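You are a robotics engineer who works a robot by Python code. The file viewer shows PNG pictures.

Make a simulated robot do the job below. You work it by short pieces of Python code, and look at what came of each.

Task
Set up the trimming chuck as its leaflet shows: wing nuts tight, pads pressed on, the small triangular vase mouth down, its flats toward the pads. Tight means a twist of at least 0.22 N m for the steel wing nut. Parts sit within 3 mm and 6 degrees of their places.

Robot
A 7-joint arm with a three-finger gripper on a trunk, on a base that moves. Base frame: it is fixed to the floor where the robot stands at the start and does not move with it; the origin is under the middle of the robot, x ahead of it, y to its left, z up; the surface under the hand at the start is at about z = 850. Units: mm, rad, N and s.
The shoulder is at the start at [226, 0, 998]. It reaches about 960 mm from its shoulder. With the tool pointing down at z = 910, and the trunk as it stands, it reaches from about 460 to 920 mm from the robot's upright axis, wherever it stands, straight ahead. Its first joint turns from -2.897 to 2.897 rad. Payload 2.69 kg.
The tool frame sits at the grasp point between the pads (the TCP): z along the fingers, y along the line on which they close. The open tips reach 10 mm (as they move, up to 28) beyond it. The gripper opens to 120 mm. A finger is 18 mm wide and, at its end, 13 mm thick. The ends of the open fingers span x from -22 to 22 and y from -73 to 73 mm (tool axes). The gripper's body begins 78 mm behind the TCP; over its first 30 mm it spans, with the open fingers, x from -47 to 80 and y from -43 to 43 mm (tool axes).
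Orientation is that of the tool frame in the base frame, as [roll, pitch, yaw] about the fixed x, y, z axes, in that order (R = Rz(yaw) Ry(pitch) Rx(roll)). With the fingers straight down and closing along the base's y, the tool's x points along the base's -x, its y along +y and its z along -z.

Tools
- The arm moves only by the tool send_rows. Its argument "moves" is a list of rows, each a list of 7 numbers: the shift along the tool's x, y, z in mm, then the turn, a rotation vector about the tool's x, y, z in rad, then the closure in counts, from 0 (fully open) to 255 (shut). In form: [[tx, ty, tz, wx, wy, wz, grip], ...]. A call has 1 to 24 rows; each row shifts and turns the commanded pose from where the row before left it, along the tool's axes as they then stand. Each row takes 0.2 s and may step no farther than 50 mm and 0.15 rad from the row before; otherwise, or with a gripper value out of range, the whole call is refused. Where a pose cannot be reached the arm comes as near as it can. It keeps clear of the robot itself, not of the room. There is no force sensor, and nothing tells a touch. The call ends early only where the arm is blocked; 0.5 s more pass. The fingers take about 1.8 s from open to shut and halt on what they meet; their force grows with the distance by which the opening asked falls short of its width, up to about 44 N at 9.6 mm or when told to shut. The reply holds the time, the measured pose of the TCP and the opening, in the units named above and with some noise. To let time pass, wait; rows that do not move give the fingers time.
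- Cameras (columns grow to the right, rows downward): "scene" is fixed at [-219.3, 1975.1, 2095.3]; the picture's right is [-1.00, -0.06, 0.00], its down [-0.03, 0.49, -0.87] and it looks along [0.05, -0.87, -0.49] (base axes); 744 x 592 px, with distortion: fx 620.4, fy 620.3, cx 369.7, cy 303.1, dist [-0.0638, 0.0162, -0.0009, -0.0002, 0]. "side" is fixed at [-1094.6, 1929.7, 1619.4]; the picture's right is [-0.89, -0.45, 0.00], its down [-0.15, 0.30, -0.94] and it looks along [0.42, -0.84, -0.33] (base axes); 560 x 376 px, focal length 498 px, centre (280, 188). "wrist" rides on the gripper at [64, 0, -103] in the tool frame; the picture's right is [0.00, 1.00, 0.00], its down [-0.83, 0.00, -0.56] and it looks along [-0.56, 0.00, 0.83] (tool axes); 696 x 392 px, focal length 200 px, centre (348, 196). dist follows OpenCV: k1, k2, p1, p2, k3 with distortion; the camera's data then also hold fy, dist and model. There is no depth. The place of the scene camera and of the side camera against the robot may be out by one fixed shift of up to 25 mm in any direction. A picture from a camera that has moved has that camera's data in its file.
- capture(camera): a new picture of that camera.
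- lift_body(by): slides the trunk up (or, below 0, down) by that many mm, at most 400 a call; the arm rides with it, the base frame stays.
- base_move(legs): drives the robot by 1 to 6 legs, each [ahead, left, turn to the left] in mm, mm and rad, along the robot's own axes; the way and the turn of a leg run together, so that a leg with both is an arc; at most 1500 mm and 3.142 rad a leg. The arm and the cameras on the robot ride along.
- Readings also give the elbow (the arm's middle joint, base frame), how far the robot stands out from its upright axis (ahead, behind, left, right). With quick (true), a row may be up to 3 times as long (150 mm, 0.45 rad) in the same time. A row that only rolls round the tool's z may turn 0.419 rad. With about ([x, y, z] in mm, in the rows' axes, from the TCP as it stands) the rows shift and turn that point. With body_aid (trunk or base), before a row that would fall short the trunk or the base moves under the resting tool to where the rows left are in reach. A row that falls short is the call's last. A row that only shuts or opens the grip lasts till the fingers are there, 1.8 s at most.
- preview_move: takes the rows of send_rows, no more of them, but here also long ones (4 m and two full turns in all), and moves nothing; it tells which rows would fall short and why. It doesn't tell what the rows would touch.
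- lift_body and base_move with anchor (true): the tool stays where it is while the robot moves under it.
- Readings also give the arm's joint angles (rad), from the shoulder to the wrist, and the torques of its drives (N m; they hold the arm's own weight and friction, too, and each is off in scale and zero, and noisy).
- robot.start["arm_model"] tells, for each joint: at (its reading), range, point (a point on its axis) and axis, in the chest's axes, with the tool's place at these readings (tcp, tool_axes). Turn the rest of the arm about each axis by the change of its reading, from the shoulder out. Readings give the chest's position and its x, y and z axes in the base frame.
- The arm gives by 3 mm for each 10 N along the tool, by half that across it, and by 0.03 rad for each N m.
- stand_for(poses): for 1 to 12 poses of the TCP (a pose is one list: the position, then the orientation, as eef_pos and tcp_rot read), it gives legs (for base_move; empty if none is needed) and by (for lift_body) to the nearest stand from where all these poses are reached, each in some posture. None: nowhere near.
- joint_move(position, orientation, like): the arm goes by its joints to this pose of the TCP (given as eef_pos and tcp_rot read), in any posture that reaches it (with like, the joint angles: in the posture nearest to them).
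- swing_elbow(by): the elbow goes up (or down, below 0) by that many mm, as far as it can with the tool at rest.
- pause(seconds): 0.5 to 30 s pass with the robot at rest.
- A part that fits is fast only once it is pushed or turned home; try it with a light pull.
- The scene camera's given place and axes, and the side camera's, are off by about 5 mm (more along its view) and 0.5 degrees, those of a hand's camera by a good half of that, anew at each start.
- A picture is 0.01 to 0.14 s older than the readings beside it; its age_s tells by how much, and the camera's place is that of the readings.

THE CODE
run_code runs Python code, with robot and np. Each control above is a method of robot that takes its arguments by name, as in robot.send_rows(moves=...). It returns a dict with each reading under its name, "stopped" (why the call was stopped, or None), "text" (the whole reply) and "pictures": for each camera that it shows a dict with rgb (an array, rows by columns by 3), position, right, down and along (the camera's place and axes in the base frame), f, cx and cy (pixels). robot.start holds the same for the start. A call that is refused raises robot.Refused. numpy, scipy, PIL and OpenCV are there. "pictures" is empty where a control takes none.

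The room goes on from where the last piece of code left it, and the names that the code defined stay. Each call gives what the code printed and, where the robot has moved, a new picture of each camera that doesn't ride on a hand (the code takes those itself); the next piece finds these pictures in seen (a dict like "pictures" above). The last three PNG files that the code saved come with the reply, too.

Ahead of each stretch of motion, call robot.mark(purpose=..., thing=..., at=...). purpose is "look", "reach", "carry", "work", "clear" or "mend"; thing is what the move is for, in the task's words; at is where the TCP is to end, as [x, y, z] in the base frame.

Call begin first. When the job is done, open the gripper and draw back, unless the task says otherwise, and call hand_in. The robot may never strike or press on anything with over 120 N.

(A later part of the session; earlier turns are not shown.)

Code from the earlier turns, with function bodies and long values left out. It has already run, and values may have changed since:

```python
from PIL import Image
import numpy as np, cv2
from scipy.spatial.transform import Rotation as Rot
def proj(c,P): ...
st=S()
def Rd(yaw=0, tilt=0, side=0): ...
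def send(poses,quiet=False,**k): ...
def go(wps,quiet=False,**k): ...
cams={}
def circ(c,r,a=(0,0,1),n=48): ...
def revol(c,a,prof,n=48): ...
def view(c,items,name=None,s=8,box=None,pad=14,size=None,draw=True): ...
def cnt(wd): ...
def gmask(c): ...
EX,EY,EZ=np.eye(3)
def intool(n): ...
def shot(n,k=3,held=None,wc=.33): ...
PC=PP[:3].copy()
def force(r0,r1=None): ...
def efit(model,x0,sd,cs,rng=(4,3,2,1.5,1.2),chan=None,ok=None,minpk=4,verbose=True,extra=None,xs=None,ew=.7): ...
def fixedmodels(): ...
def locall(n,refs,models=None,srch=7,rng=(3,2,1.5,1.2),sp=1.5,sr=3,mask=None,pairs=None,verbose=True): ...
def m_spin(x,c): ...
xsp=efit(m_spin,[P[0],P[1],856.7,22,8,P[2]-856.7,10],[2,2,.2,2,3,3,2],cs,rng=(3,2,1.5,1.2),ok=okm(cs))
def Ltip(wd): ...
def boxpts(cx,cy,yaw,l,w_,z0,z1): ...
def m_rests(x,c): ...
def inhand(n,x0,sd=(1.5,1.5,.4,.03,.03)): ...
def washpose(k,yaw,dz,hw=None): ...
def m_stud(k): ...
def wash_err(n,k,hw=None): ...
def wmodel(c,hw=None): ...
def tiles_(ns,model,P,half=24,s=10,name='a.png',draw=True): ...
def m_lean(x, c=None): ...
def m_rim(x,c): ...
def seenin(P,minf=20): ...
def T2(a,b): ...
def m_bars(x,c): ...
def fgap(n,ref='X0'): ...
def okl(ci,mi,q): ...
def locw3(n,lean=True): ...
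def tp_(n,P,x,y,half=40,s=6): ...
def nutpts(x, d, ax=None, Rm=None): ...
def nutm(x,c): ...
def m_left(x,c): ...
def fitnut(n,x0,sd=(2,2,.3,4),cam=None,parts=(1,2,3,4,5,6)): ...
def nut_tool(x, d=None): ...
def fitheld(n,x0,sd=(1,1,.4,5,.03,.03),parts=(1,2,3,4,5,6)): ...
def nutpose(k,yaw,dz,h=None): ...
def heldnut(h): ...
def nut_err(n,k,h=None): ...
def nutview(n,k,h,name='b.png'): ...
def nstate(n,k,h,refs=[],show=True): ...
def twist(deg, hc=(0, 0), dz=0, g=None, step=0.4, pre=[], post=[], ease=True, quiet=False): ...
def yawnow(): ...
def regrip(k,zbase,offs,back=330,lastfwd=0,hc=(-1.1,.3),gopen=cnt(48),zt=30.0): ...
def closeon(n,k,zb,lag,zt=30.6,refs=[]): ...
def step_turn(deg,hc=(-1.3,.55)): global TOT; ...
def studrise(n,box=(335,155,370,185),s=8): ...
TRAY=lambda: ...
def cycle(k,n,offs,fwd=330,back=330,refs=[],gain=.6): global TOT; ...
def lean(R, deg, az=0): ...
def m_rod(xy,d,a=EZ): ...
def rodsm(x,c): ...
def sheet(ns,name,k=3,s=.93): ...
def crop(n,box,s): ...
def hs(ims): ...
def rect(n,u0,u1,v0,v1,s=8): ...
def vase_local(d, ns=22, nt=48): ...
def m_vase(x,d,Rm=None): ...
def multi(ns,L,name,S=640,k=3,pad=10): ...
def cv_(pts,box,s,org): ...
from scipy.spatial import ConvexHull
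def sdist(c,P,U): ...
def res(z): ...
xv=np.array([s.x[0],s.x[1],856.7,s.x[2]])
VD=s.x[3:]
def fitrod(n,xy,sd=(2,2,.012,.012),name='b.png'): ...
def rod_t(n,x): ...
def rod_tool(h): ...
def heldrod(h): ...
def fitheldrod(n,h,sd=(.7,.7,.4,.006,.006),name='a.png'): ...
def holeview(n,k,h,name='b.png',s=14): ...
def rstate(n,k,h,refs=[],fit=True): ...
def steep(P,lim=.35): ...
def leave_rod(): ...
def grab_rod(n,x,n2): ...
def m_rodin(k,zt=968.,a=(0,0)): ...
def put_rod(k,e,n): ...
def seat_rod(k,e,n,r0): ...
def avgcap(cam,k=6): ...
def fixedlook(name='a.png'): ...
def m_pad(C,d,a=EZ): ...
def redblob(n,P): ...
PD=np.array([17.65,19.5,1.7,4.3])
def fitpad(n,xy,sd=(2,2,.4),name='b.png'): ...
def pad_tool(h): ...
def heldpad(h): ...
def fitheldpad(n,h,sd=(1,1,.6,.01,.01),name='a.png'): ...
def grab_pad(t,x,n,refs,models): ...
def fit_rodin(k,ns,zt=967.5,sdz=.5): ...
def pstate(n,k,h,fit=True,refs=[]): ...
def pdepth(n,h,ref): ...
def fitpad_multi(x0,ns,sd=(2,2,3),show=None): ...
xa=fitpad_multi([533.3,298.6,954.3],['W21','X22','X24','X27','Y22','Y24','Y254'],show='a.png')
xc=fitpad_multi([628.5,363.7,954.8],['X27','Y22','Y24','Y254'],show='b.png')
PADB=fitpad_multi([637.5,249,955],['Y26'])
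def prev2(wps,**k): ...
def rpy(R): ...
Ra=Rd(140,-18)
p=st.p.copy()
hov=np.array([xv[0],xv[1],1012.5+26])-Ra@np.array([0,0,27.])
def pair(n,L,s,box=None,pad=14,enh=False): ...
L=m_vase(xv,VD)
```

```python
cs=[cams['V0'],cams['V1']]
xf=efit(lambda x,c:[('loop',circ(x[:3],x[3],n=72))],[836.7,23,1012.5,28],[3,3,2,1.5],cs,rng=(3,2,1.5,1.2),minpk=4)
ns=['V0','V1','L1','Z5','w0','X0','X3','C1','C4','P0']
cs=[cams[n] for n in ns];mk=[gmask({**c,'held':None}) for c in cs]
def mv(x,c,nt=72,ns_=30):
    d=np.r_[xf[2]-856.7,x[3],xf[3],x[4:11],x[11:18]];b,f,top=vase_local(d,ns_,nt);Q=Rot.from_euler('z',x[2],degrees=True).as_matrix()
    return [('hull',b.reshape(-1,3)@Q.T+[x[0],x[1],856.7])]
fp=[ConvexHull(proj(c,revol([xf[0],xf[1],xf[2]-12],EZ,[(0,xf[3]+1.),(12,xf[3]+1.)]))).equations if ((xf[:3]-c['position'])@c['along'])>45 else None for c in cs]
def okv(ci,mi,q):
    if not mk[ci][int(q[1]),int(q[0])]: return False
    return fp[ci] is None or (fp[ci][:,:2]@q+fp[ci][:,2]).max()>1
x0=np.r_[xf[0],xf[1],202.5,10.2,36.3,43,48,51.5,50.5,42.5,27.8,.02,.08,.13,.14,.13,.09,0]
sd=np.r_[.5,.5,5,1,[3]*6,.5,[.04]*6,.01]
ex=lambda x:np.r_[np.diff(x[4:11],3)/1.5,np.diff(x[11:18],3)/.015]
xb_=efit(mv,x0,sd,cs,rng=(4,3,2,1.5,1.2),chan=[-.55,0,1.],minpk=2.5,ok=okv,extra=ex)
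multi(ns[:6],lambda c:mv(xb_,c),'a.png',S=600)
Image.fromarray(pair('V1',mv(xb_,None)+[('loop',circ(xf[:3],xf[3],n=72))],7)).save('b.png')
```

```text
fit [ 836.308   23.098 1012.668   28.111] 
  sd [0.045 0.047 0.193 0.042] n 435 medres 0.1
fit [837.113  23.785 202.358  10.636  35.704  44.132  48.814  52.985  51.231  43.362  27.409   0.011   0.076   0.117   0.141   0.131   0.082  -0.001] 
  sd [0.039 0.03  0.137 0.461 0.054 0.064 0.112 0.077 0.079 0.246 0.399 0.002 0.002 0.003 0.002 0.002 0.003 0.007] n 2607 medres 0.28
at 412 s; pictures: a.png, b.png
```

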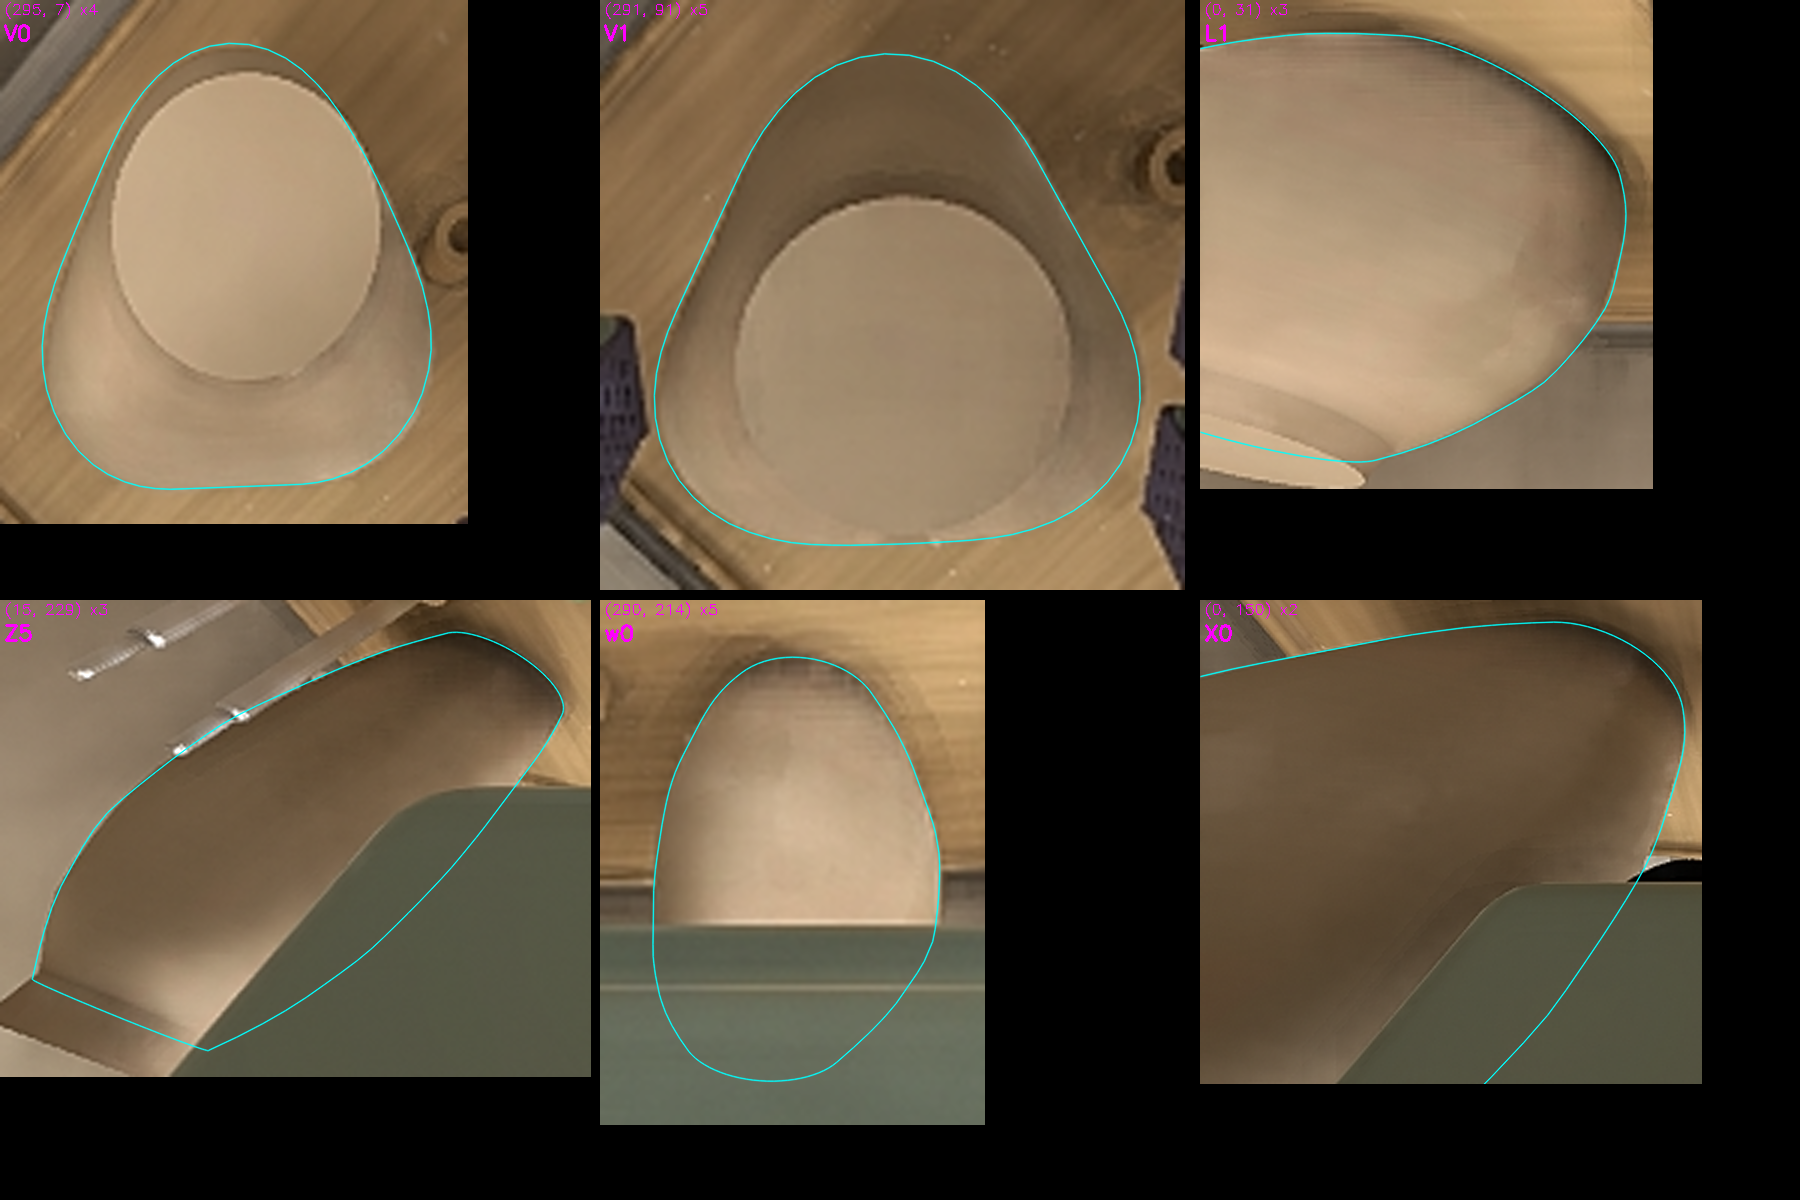

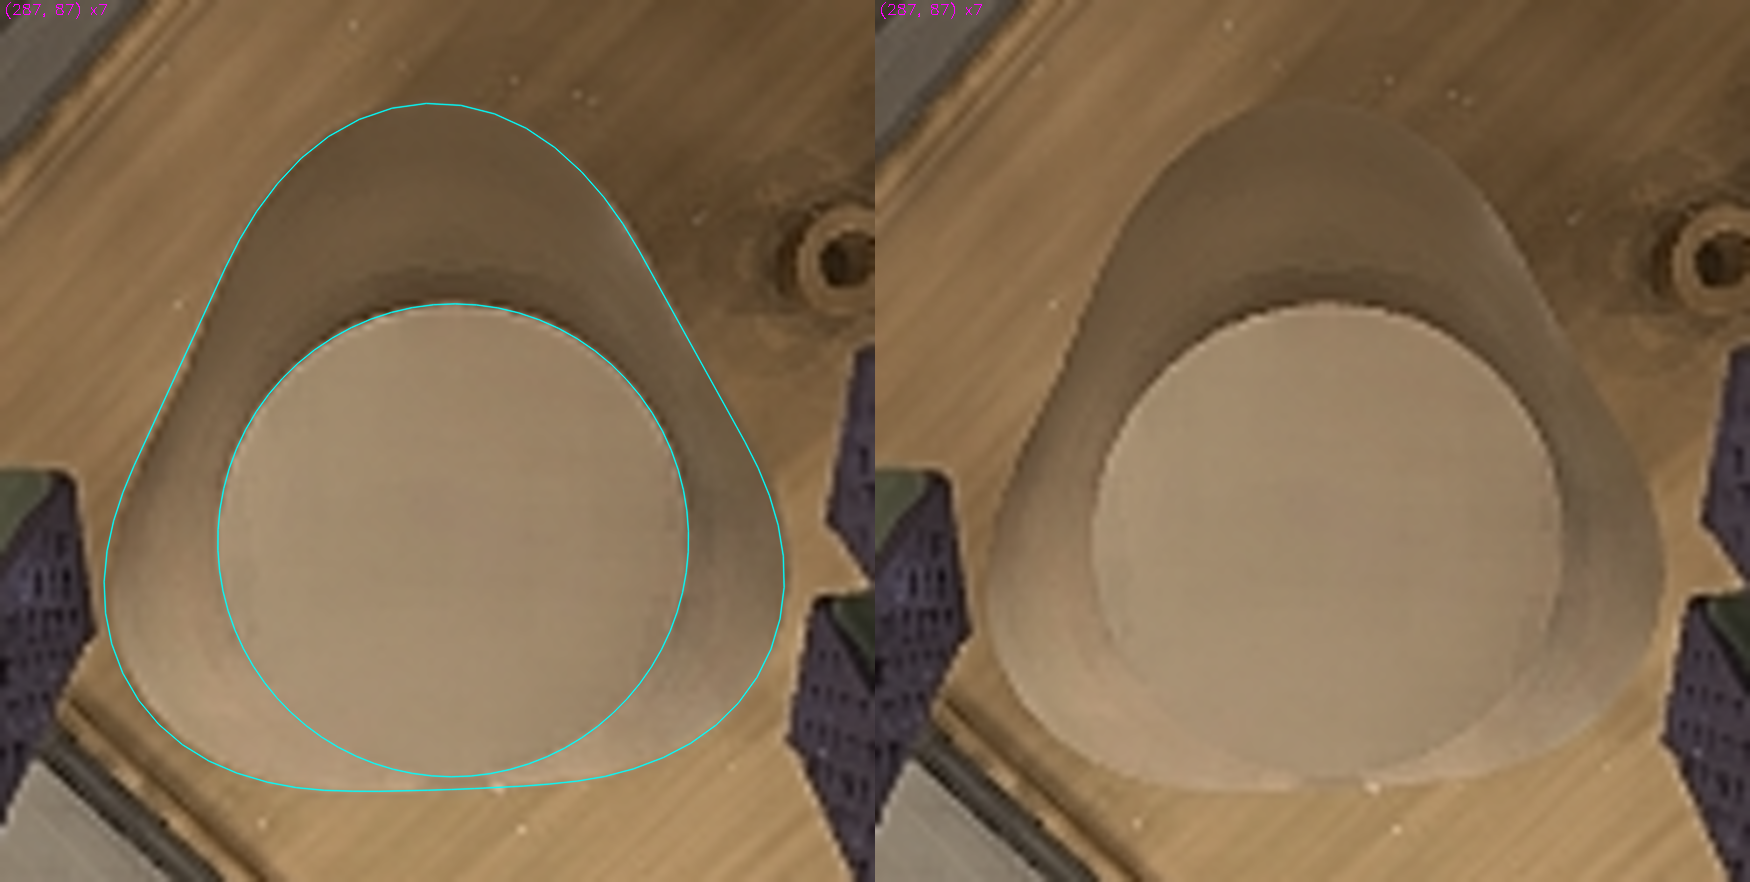

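```python
VD2=np.r_[xf[2]-856.7,xb_[3],xf[3],xb_[4:18]]
VB,VF,VT=vase_local(VD2,30,72);VB=VB.reshape(-1,3)-[0,0,VD2[0]];VF=VF-[0,0,VD2[0]];VT=VT-[0,0,VD2[0]]   # origin: centre of the foot's top
def vmodel(x,R0=np.eye(3)):
    # x: foot-top centre, turn about own axis (deg), two small tilts (rad)
    Q=R0@Rot.from_rotvec([x[4],x[5],0]).as_matrix()@Rot.from_euler('z',x[3],degrees=True).as_matrix()
    return [('hull',VB@Q.T+x[:3]),('loop',VT@Q.T+x[:3])]
def fitvase(ns,x0,sd,R0=np.eye(3),tool=False,chan=None,rng=(2.5,1.5,1.2)):
    cs=[intool(n) if tool else cams[n] for n in ns];mk=[gmask({**c,'held':None,'w':c['w']-1}) for c in cs]
    fp=[ConvexHull(proj(c,vmodel(np.array(x0,float),R0)[1][1])).equations for c in cs]
    def ok(ci,mi,q):
        if not mk[ci][int(q[1]),int(q[0])]: return False
        return mi==1 or (fp[ci][:,:2]@q+fp[ci][:,2]).max()>2
    return efit(lambda x,c:vmodel(x,R0),x0,sd,cs,rng=rng,minpk=4,ok=ok,chan=chan)
xV=fitvase(['V0','V1'],[*xf[:3],82.4,0,0],[1,1,1,3,.02,.02])
xV=fitvase(['V0','V1'],[*xf[:3],82.4,0,0],[1,1,1,3,1e-4,1e-4])
c=cams['V1'];tg=xV[:3]-[0,0,4.5]-c['tR']@[0,0,23.];d=tg-c['tp'];print(tg,d)
go([(st.p+d*[.8,.8,.5],None,None),(st.p+d*[.8,.8,1]+[0,0,.8],None,cnt(66))],step=14,blend=4)
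c=shot('V2');locall('V2',['V1'],models=[])
x2=fitvase(['V2'],xV,[1,1,1,2,1e-4,1e-4])
print('foot top in tool',c['tR'].T@(x2[:3]-c['tp']),'want',c['tR'].T@[0,0,4.5]+[0,0,23], 'world err',x2[:3]-[0,0,4.5]-c['tR']@[0,0,23.]-c['tp'])
Image.fromarray(pair('V2',vmodel(x2),6,pad=20)).save('a.png')
```

```text
fit [ 836.321   23.057 1012.407   82.863    0.      -0.004] 
  sd [0.047 0.048 0.109 0.186 0.001 0.001] n 1009 medres 0.16
fit [ 836.402   23.077 1012.418   82.809    0.      -0.   ] 
  sd [0.038 0.037 0.11  0.187 0.    0.   ] n 1012 medres 0.16
[ 830.932   27.68  1029.779] [ -1.871   0.997 -31.876]
t 413.2 pos [829.8, 29.4, 1029.9] err [ 0.002 -0.885 -3.203] rot err [ 1. -3. -3.] w 66.0 stop None
   q [-0.862, 1.929, 1.318, 1.339, 1.227, 1.571, 0.124] tq [0.87, 16.53, -8.55, -4.84, -0.19, -0.31, -0.22] elbow [467.9, 232.5, 1133.7]
matches 129 pts-only d [ 0.52 -1.79 -0.08 -1.42 -2.69  0.52] joint d [ 0.52 -1.79 -0.08 -1.42 -2.69  0.52] med 0.29
V2 tp [ 830.06   27.92 1030.63] vs cmd [ 0.26 -2.37 -2.47] [-1.3 -4.5 -1.1] vs tcp [ 0.3 -1.5  0.7] vs cam [ 1.  -1.5  1.5]
fit [ 836.495   23.352 1012.306   83.529   -0.      -0.   ] 
  sd [0.043 0.044 0.141 0.262 0.    0.   ] n 477 medres 0.18
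foot top in tool [ 1.731 -0.615 19.868] want [ 1.409 -0.008 18.726] world err [ 0.899  0.038 -0.983]
at 413 s; pictures: scene, side, a.png
```

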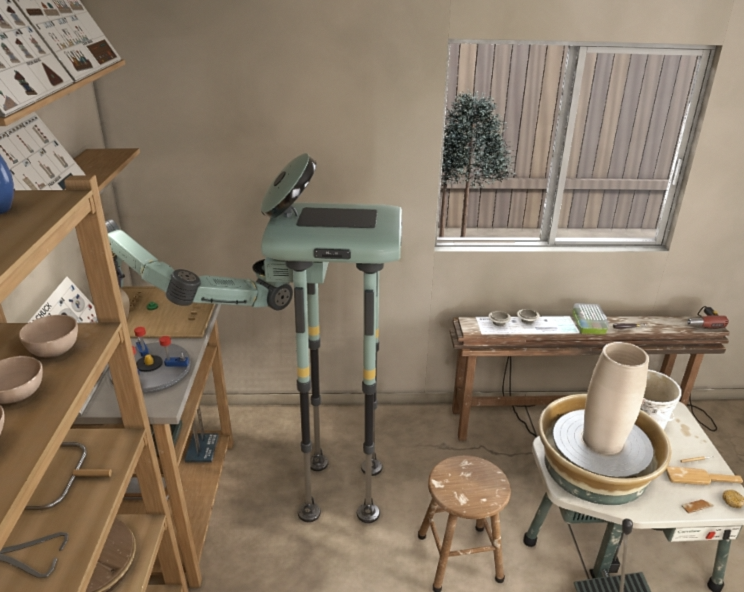

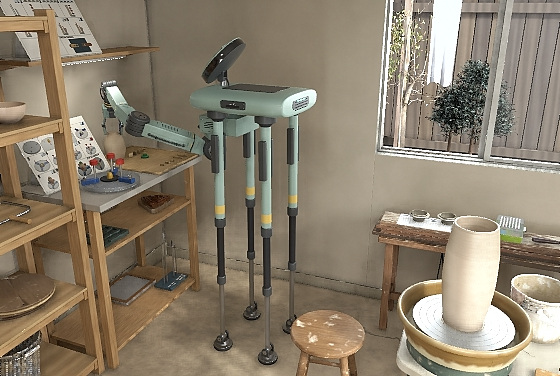

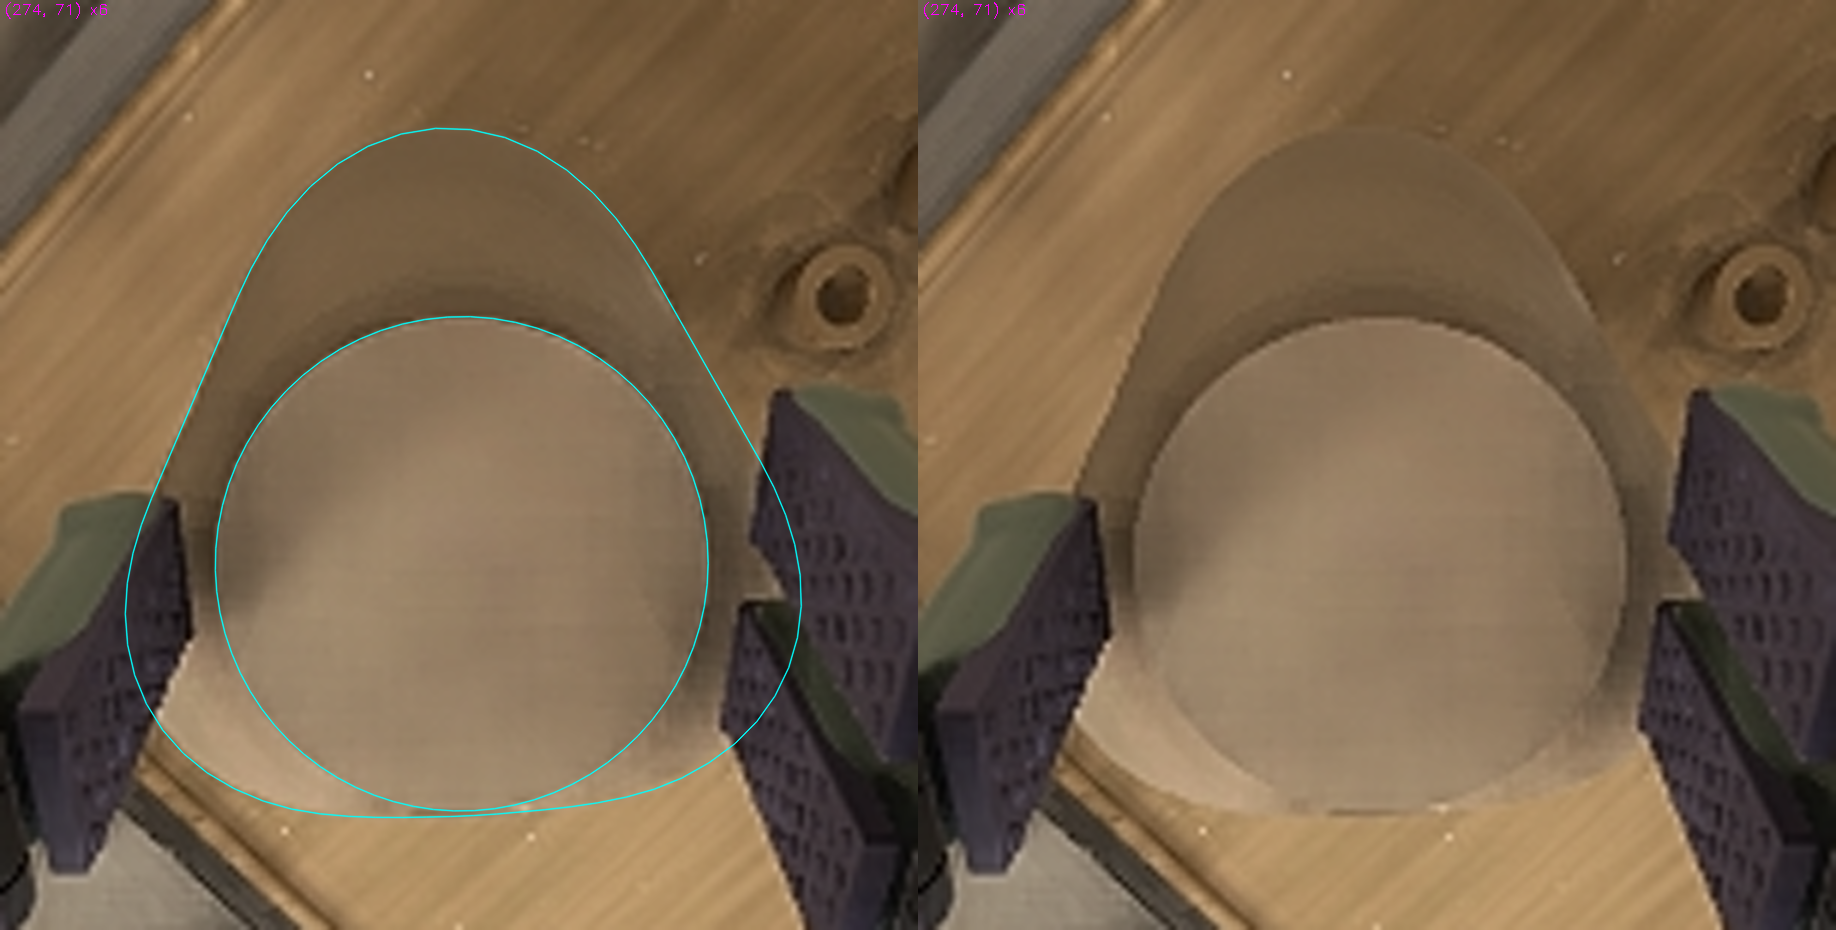

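```python
q=st.p+[.7,0,-.9]
send([(q,st.R,cnt(60)),(q,st.R,cnt(49))])
c=shot('V3');locall('V3',['V2'],models=[]);r0=st.last
x3=fitvase(['V3'],x2,[1,1,1,2,.01,.01])
print('foot top in tool',c['tR'].T@(x3[:3]-c['tp']))
Image.fromarray(pair('V3',vmodel(x3),6,pad=20)).save('a.png')
Rb=Rd(182,-18)
prev2([(st.p+[0,0,22],None,None),([715,45,1065],None,None),([640,160,1158],Rd(170,-18),None),([593,304,1158],Rb,None),([593,304,1048],None,None)])
```

```text
t 414.1 pos [830.2, 28.9, 1030.5] err [-0.298 -1.385 -1.703] rot err [ 1. -3. -3.] w 55.2 stop None
   q [-0.859, 1.929, 1.319, 1.333, 1.227, 1.571, 0.126] tq [0.81, 16.73, -9.04, -3.93, -0.23, -0.23, -0.19] elbow [466.8, 229.6, 1133.8]
matches 131 pts-only d [ 0.83 -1.74 -0.01 -1.11 -1.92  0.08] joint d [ 0.83 -1.74 -0.01 -1.11 -1.92  0.08] med 0.14
V3 tp [ 831.14   27.96 1030.57] vs cmd [ 0.64 -2.32 -1.64] [-1.1 -4.2 -2. ] vs tcp [ 0.9 -0.9  0.1] vs cam [ 0.9 -2.   1.5]
fit [ 836.346   23.374 1012.416   83.863   -0.004   -0.004] 
  sd [0.065 0.067 0.153 0.386 0.003 0.002] n 355 medres 0.12
foot top in tool [ 0.912  0.193 19.409]
every row is in reach ->
at 414 s; pictures: scene, side, a.png
```

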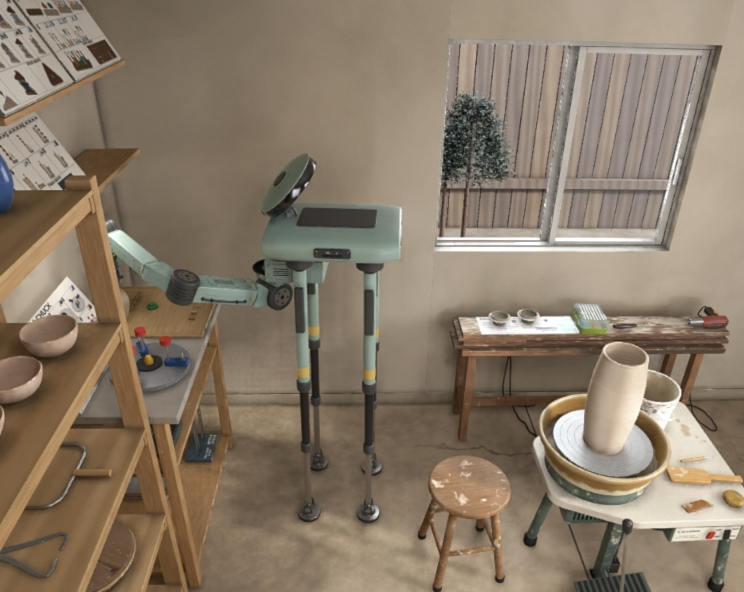

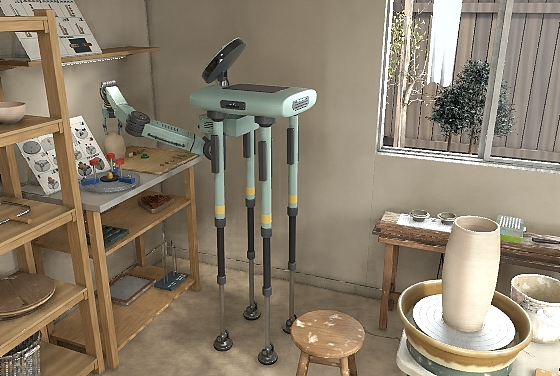

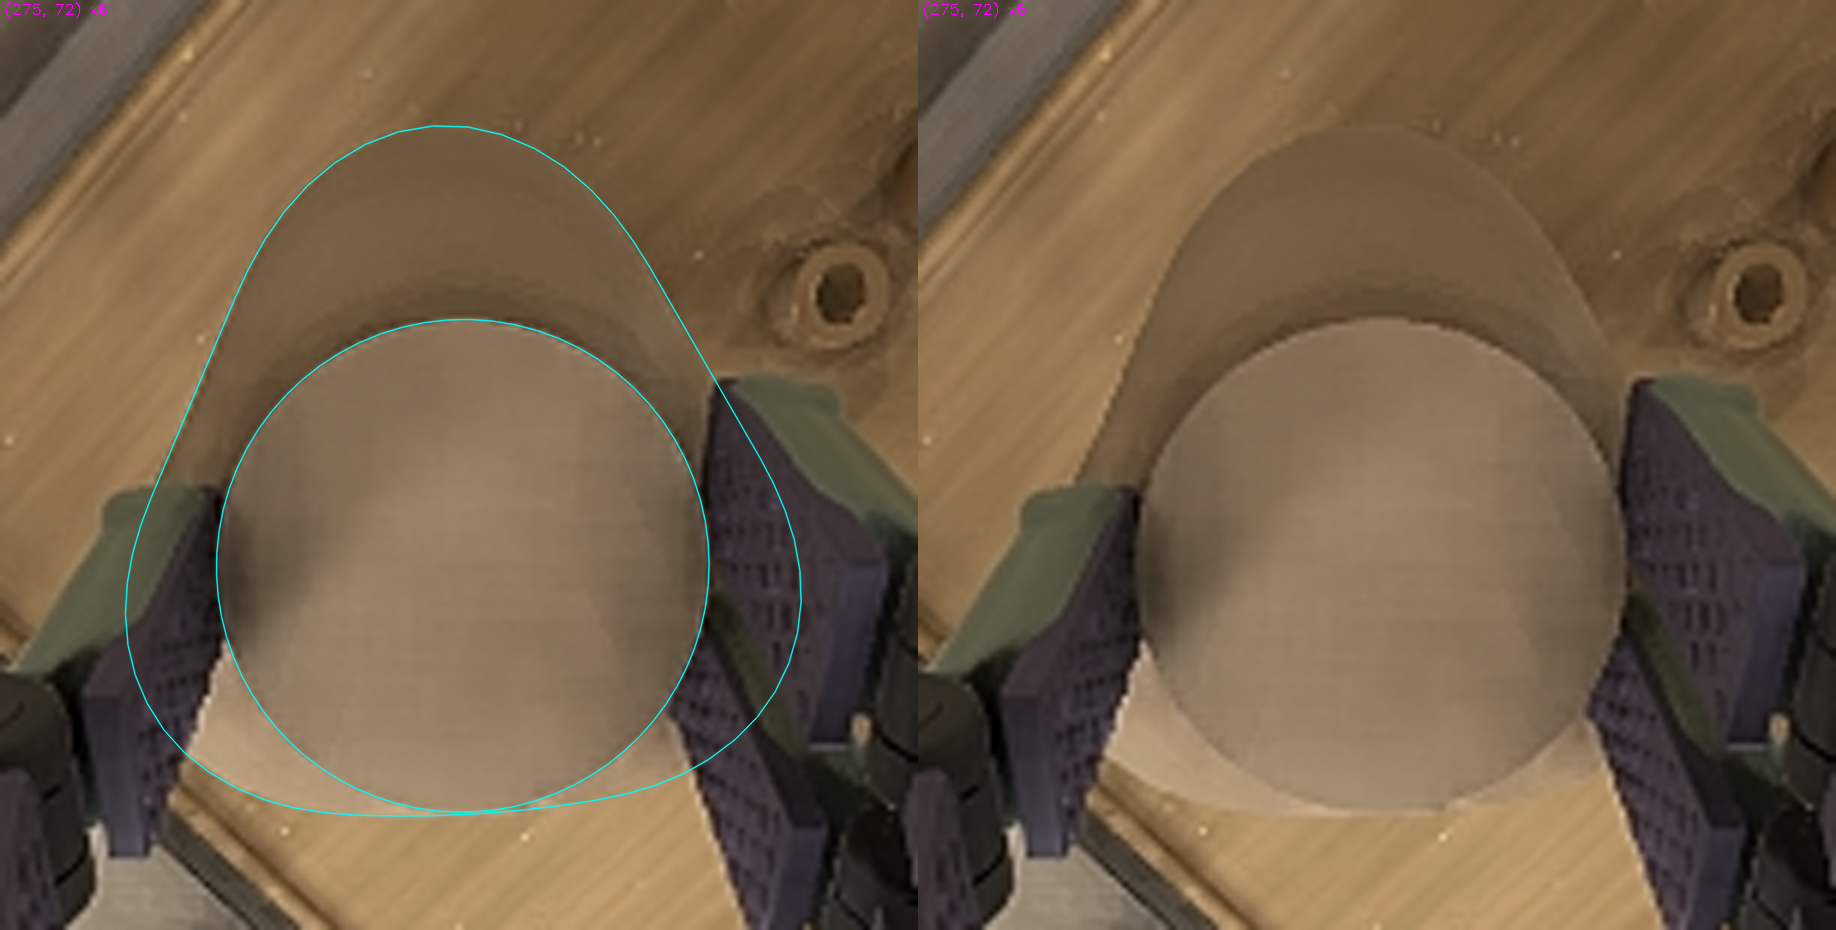

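```python
hV=np.r_[c['tR'].T@(x3[:3]-c['tp']),83.2,0,0];RV0=c['tR'].T.copy()   # vase frame in the tool
robot.mark(purpose='carry',thing='vase',at=[593,304,1050])
go([(st.p+[0,0,24],None,None)],step=12)
force(r0)
c=shot('V4',held=vmodel(hV,RV0)[0][1])
h4=fitvase(['V4'],hV,[1,1,1,2,.01,.01],R0=RV0,tool=True)
h3=fitvase(['V3'],hV,[1,1,1,2,.01,.01],R0=RV0,tool=True)
ct=intool('V4');L=vmodel(h4,RV0);Image.fromarray(np.hstack([view(ct,L,s=6,pad=20),view(ct,L,s=6,pad=20,draw=False)])).save('a.png')
prev2([([715,40,1075],None,None),([650,125,1165],Rd(168,-18),None),([593,304,1165],Rb,None),([593,304,1048],None,None)])
```

```text
t 415.2 pos [830.2, 29.7, 1052.0] err [-0.298 -0.585 -4.203] rot err [ 1. -2. -3.] w 55.2 stop None
   q [-0.84, 1.96, 1.304, 1.281, 1.208, 1.609, 0.141] tq [1.53, 18.75, -10.6, -4.86, -0.25, -0.56, -0.12] elbow [470.0, 219.6, 1144.1]
  force on hand [-0.4  0.1 -4.3] dtq [ 0.72  2.02 -1.56 -0.93 -0.02 -0.33  0.07]
fit [ 0.927  0.197 19.394 83.928 -0.004 -0.004] 
  sd [0.076 0.077 0.147 0.389 0.003 0.002] n 355 medres 0.12
fit [ 0.912  0.189 19.406 83.862 -0.004 -0.004] 
  sd [0.075 0.076 0.144 0.386 0.003 0.002] n 354 medres 0.12
every row is in reach ->
at 415 s; pictures: scene, side, a.png
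```

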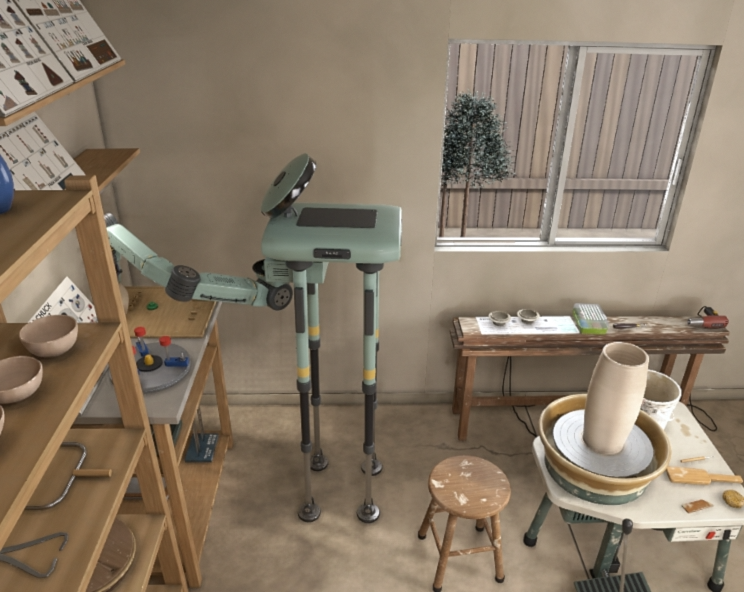

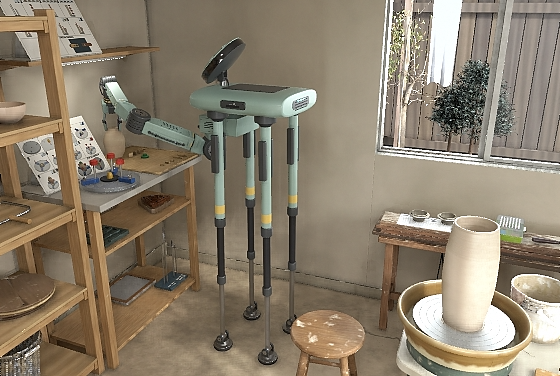

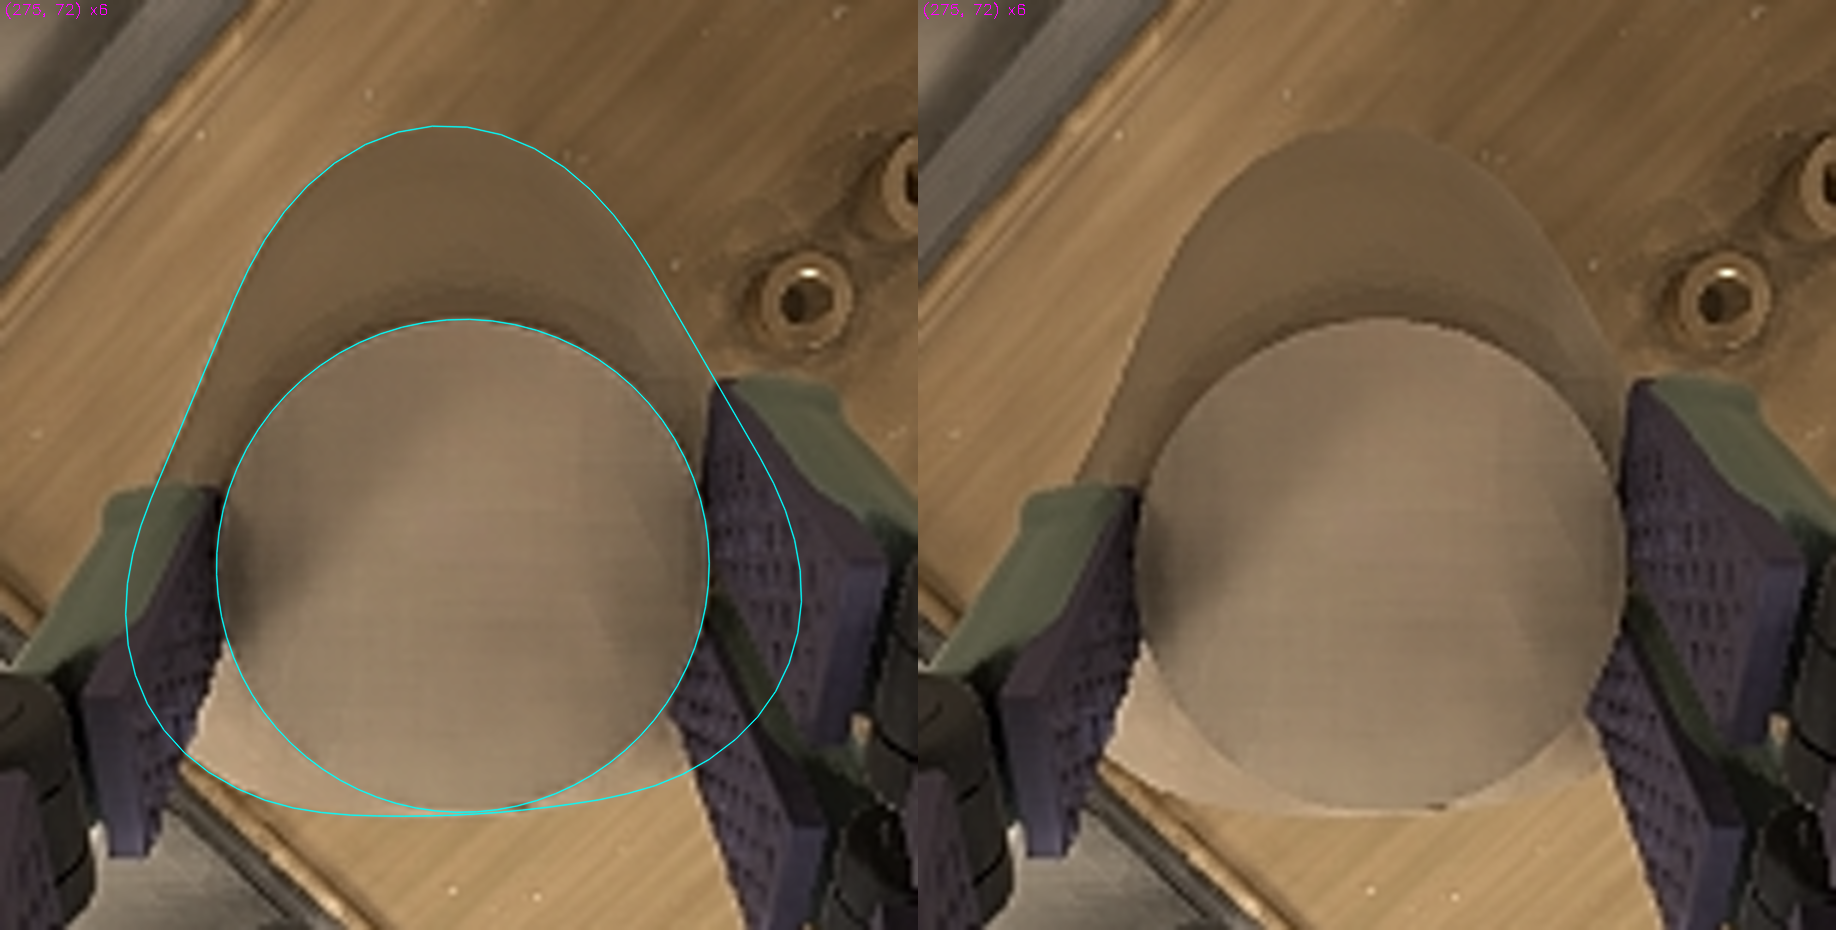

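```python
Rb=Rd(181.6,-18)
off=Rb@hV[:3];print(off)
tg=np.array([PC[0],PC[1],0])-off*[1,1,0]+[-.5,1.5,1163]
go([([715,40,1076],Rd(146,-18),None),([650,125,1164],Rd(168,-18),None),(tg,Rb,None)],step=30,blend=30)
HELDV=vmodel(hV,RV0)[0][1]
def vstate(n,refs=[],pads=True,name='a.png'):
    c=shot(n,held=HELDV)
    h=fitvase([n],hV,[1,1,1,2,.01,.01],R0=RV0,tool=True)
    locall(n,refs)
    Q=c['tR']@RV0@Rot.from_rotvec([h[4]-h3[4],h[5]-h3[5],0]).as_matrix()@Rot.from_euler('z',h[3]-h3[3]+83.0,degrees=True).as_matrix()
    top=c['tp']+c['tR']@h[:3];mouth=top-Q[:,2]*155.8
    print('top-PC',(top-PC*[1,1,0]).round(2),'mouth-PC',(mouth-PC*[1,1,0]).round(2),'corner az',np.degrees(np.arctan2(Q[1,0],Q[0,0])).round(2),'lean',(Q[:2,2]*1e3).round(1))
    L=fixedmodels()+[m_pad(x,PD)[0] for x in (xa,xc,PADB)]+[('hull',VB@Q.T+top)]
    b=(228,40,468,270);Image.fromarray(np.hstack([view(c,L,s=4,box=b),view(c,L,s=4,box=b,draw=False)])).save(name)
    return top,mouth,Q
top,mouth,Q=vstate('V5')
fixedlook()
```

```text
[  6.868  -0.001 -18.177]
t 418.9 pos [593.0, 306.2, 1159.2] err [ 0.268  0.799 -3.8  ] rot err [-2.  5. -8.] w 55.2 stop None
   q [-1.595, 1.95, 0.885, 1.501, 1.21, 1.925, -0.178] tq [0.54, 16.13, -8.92, -4.32, 0.08, -0.74, -0.19] elbow [245.6, 329.2, 1152.5]
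fit [ 0.861  0.205 19.394 84.218 -0.006 -0.005] 
  sd [0.083 0.08  0.155 0.397 0.003 0.002] n 346 medres 0.12
matches 0 pts-only d [0. 0. 0. 0. 0. 0.] joint d [ 1.04 -0.81 -1.26 -0.88 -1.45 -0.51] med None
V5 tp [ 594.08  305.88 1159.37] vs cmd [ 1.35  0.47 -3.63] [-2.2  1.1 -5.6] vs tcp [ 1.1 -0.3  0.2] vs cam [ 0.7 -2.6 -0.3]
top-PC [   0.77    1.88 1141.18] mouth-PC [  0.22   1.21 985.38] corner az 124.74 lean [3.5 4.3]
at 419 s; pictures: scene, side, a.png
```

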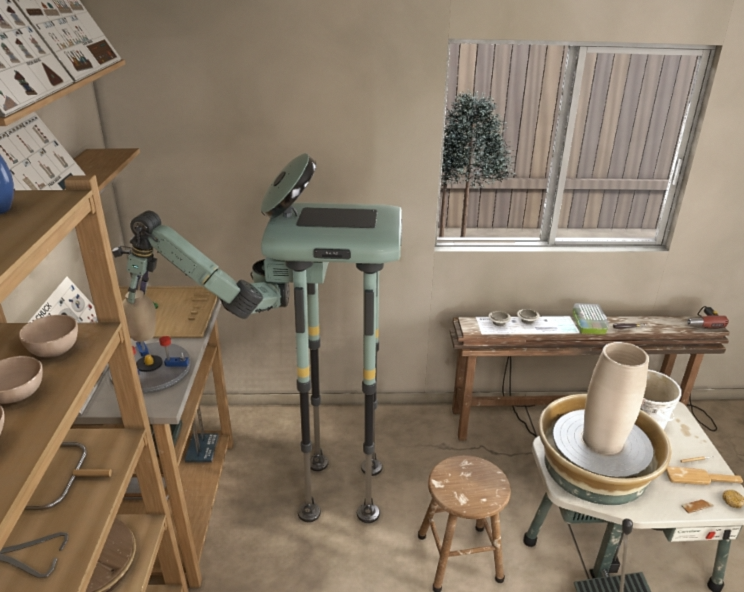

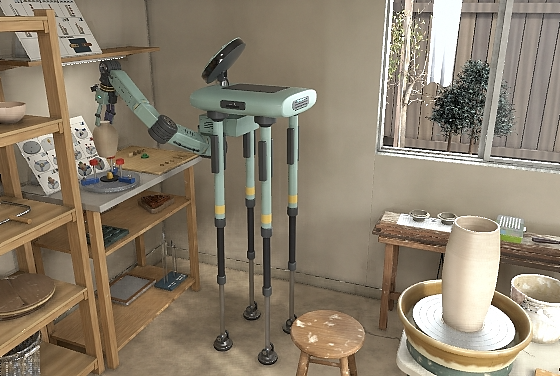

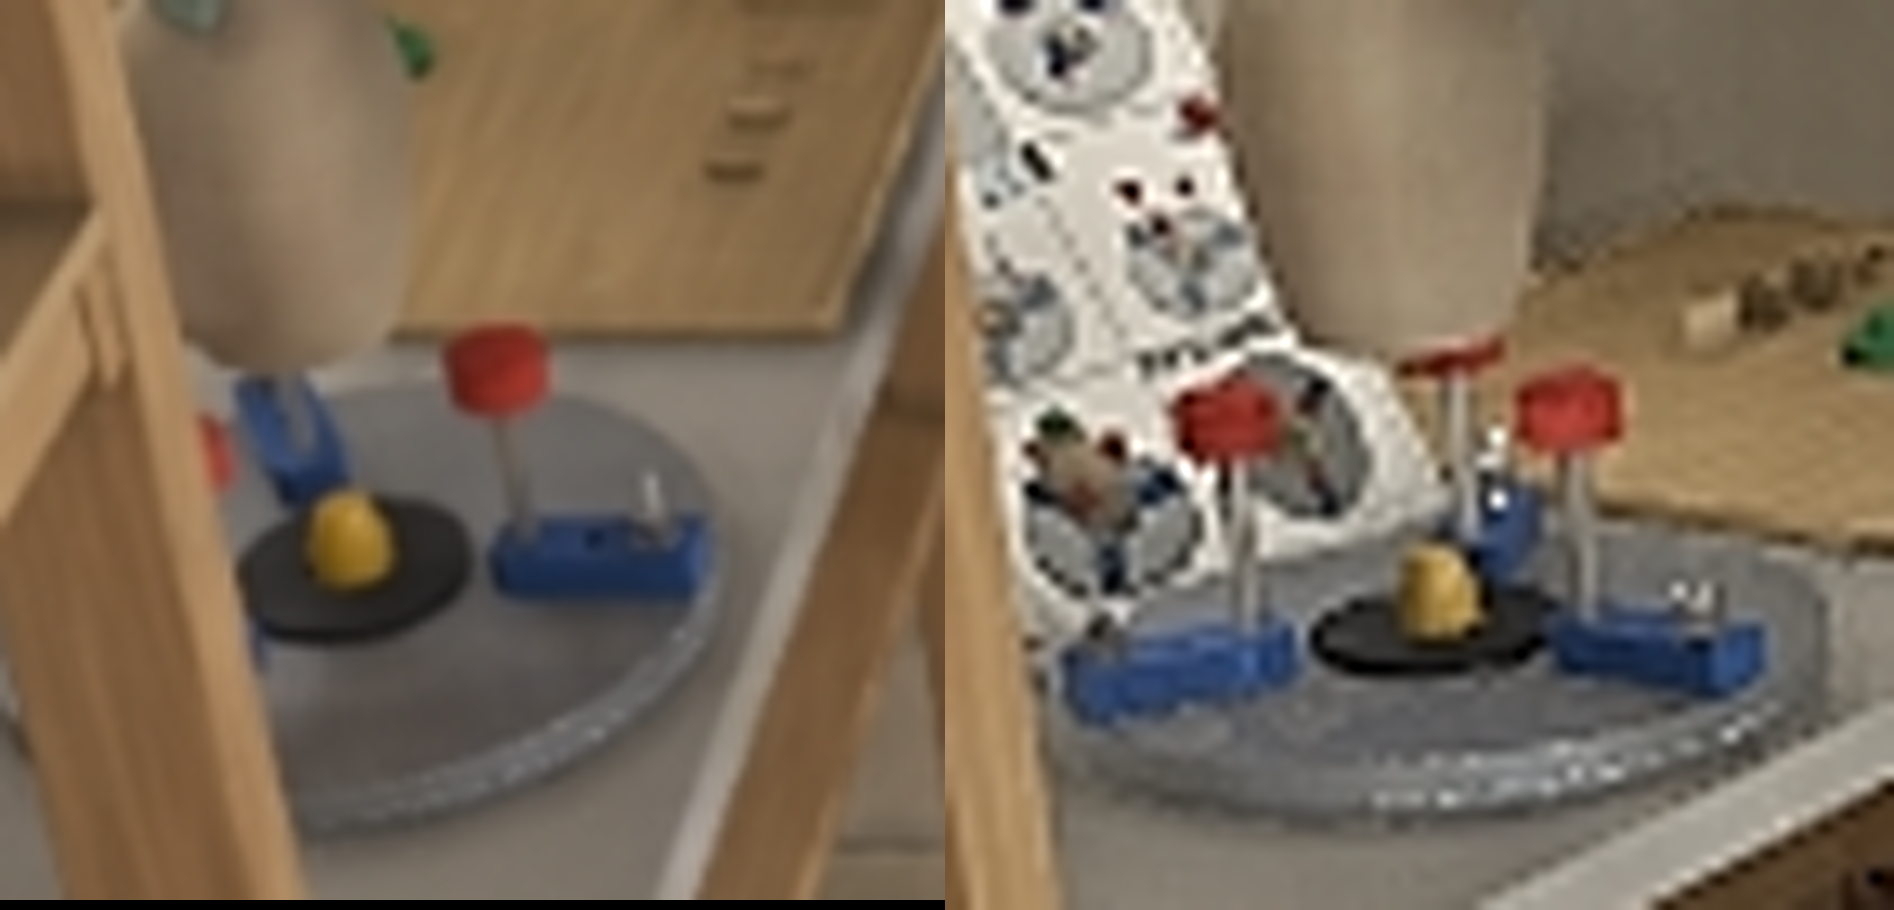

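```python
r0=st.last
go([(st.p+[-.3,-.8,-62],None,None)],step=18)
force(r0)
top,mouth,Q=vstate('V6')
```

```text
t 420.4 pos [593.7, 306.5, 1096.6] err [ 1.268  1.899 -4.4  ] rot err [-2.  5. -8.] w 55.2 stop None
   q [-1.677, 1.878, 0.965, 1.681, 1.211, 1.799, -0.211] tq [0.61, 15.02, -10.54, -6.19, 0.01, -0.55, -0.1] elbow [219.5, 336.8, 1123.6]
  force on hand [ 1.8 -0.6 -4.2] dtq [ 0.07 -1.11 -1.62 -1.87 -0.07  0.19  0.09]
fit [ 0.813  0.189 19.423 84.001 -0.005 -0.006] 
  sd [0.081 0.083 0.156 0.373 0.003 0.002] n 349 medres 0.12
matches 0 pts-only d [0. 0. 0. 0. 0. 0.] joint d [ 0.82 -1.59 -1.73 -1.67 -1.39 -0.32] med None
V6 tp [ 594.07  303.73 1096.56] vs cmd [ 1.64 -0.87 -4.44] [-2.5  1.1 -5.8] vs tcp [ 0.4 -2.8 -0. ] vs cam [ 0.5 -1.1 -0.7]
top-PC [   0.73   -0.26 1078.33] mouth-PC [  0.15  -0.89 922.53] corner az 124.52 lean [3.7 4.1]
at 420 s; pictures: scene, side, a.png
```

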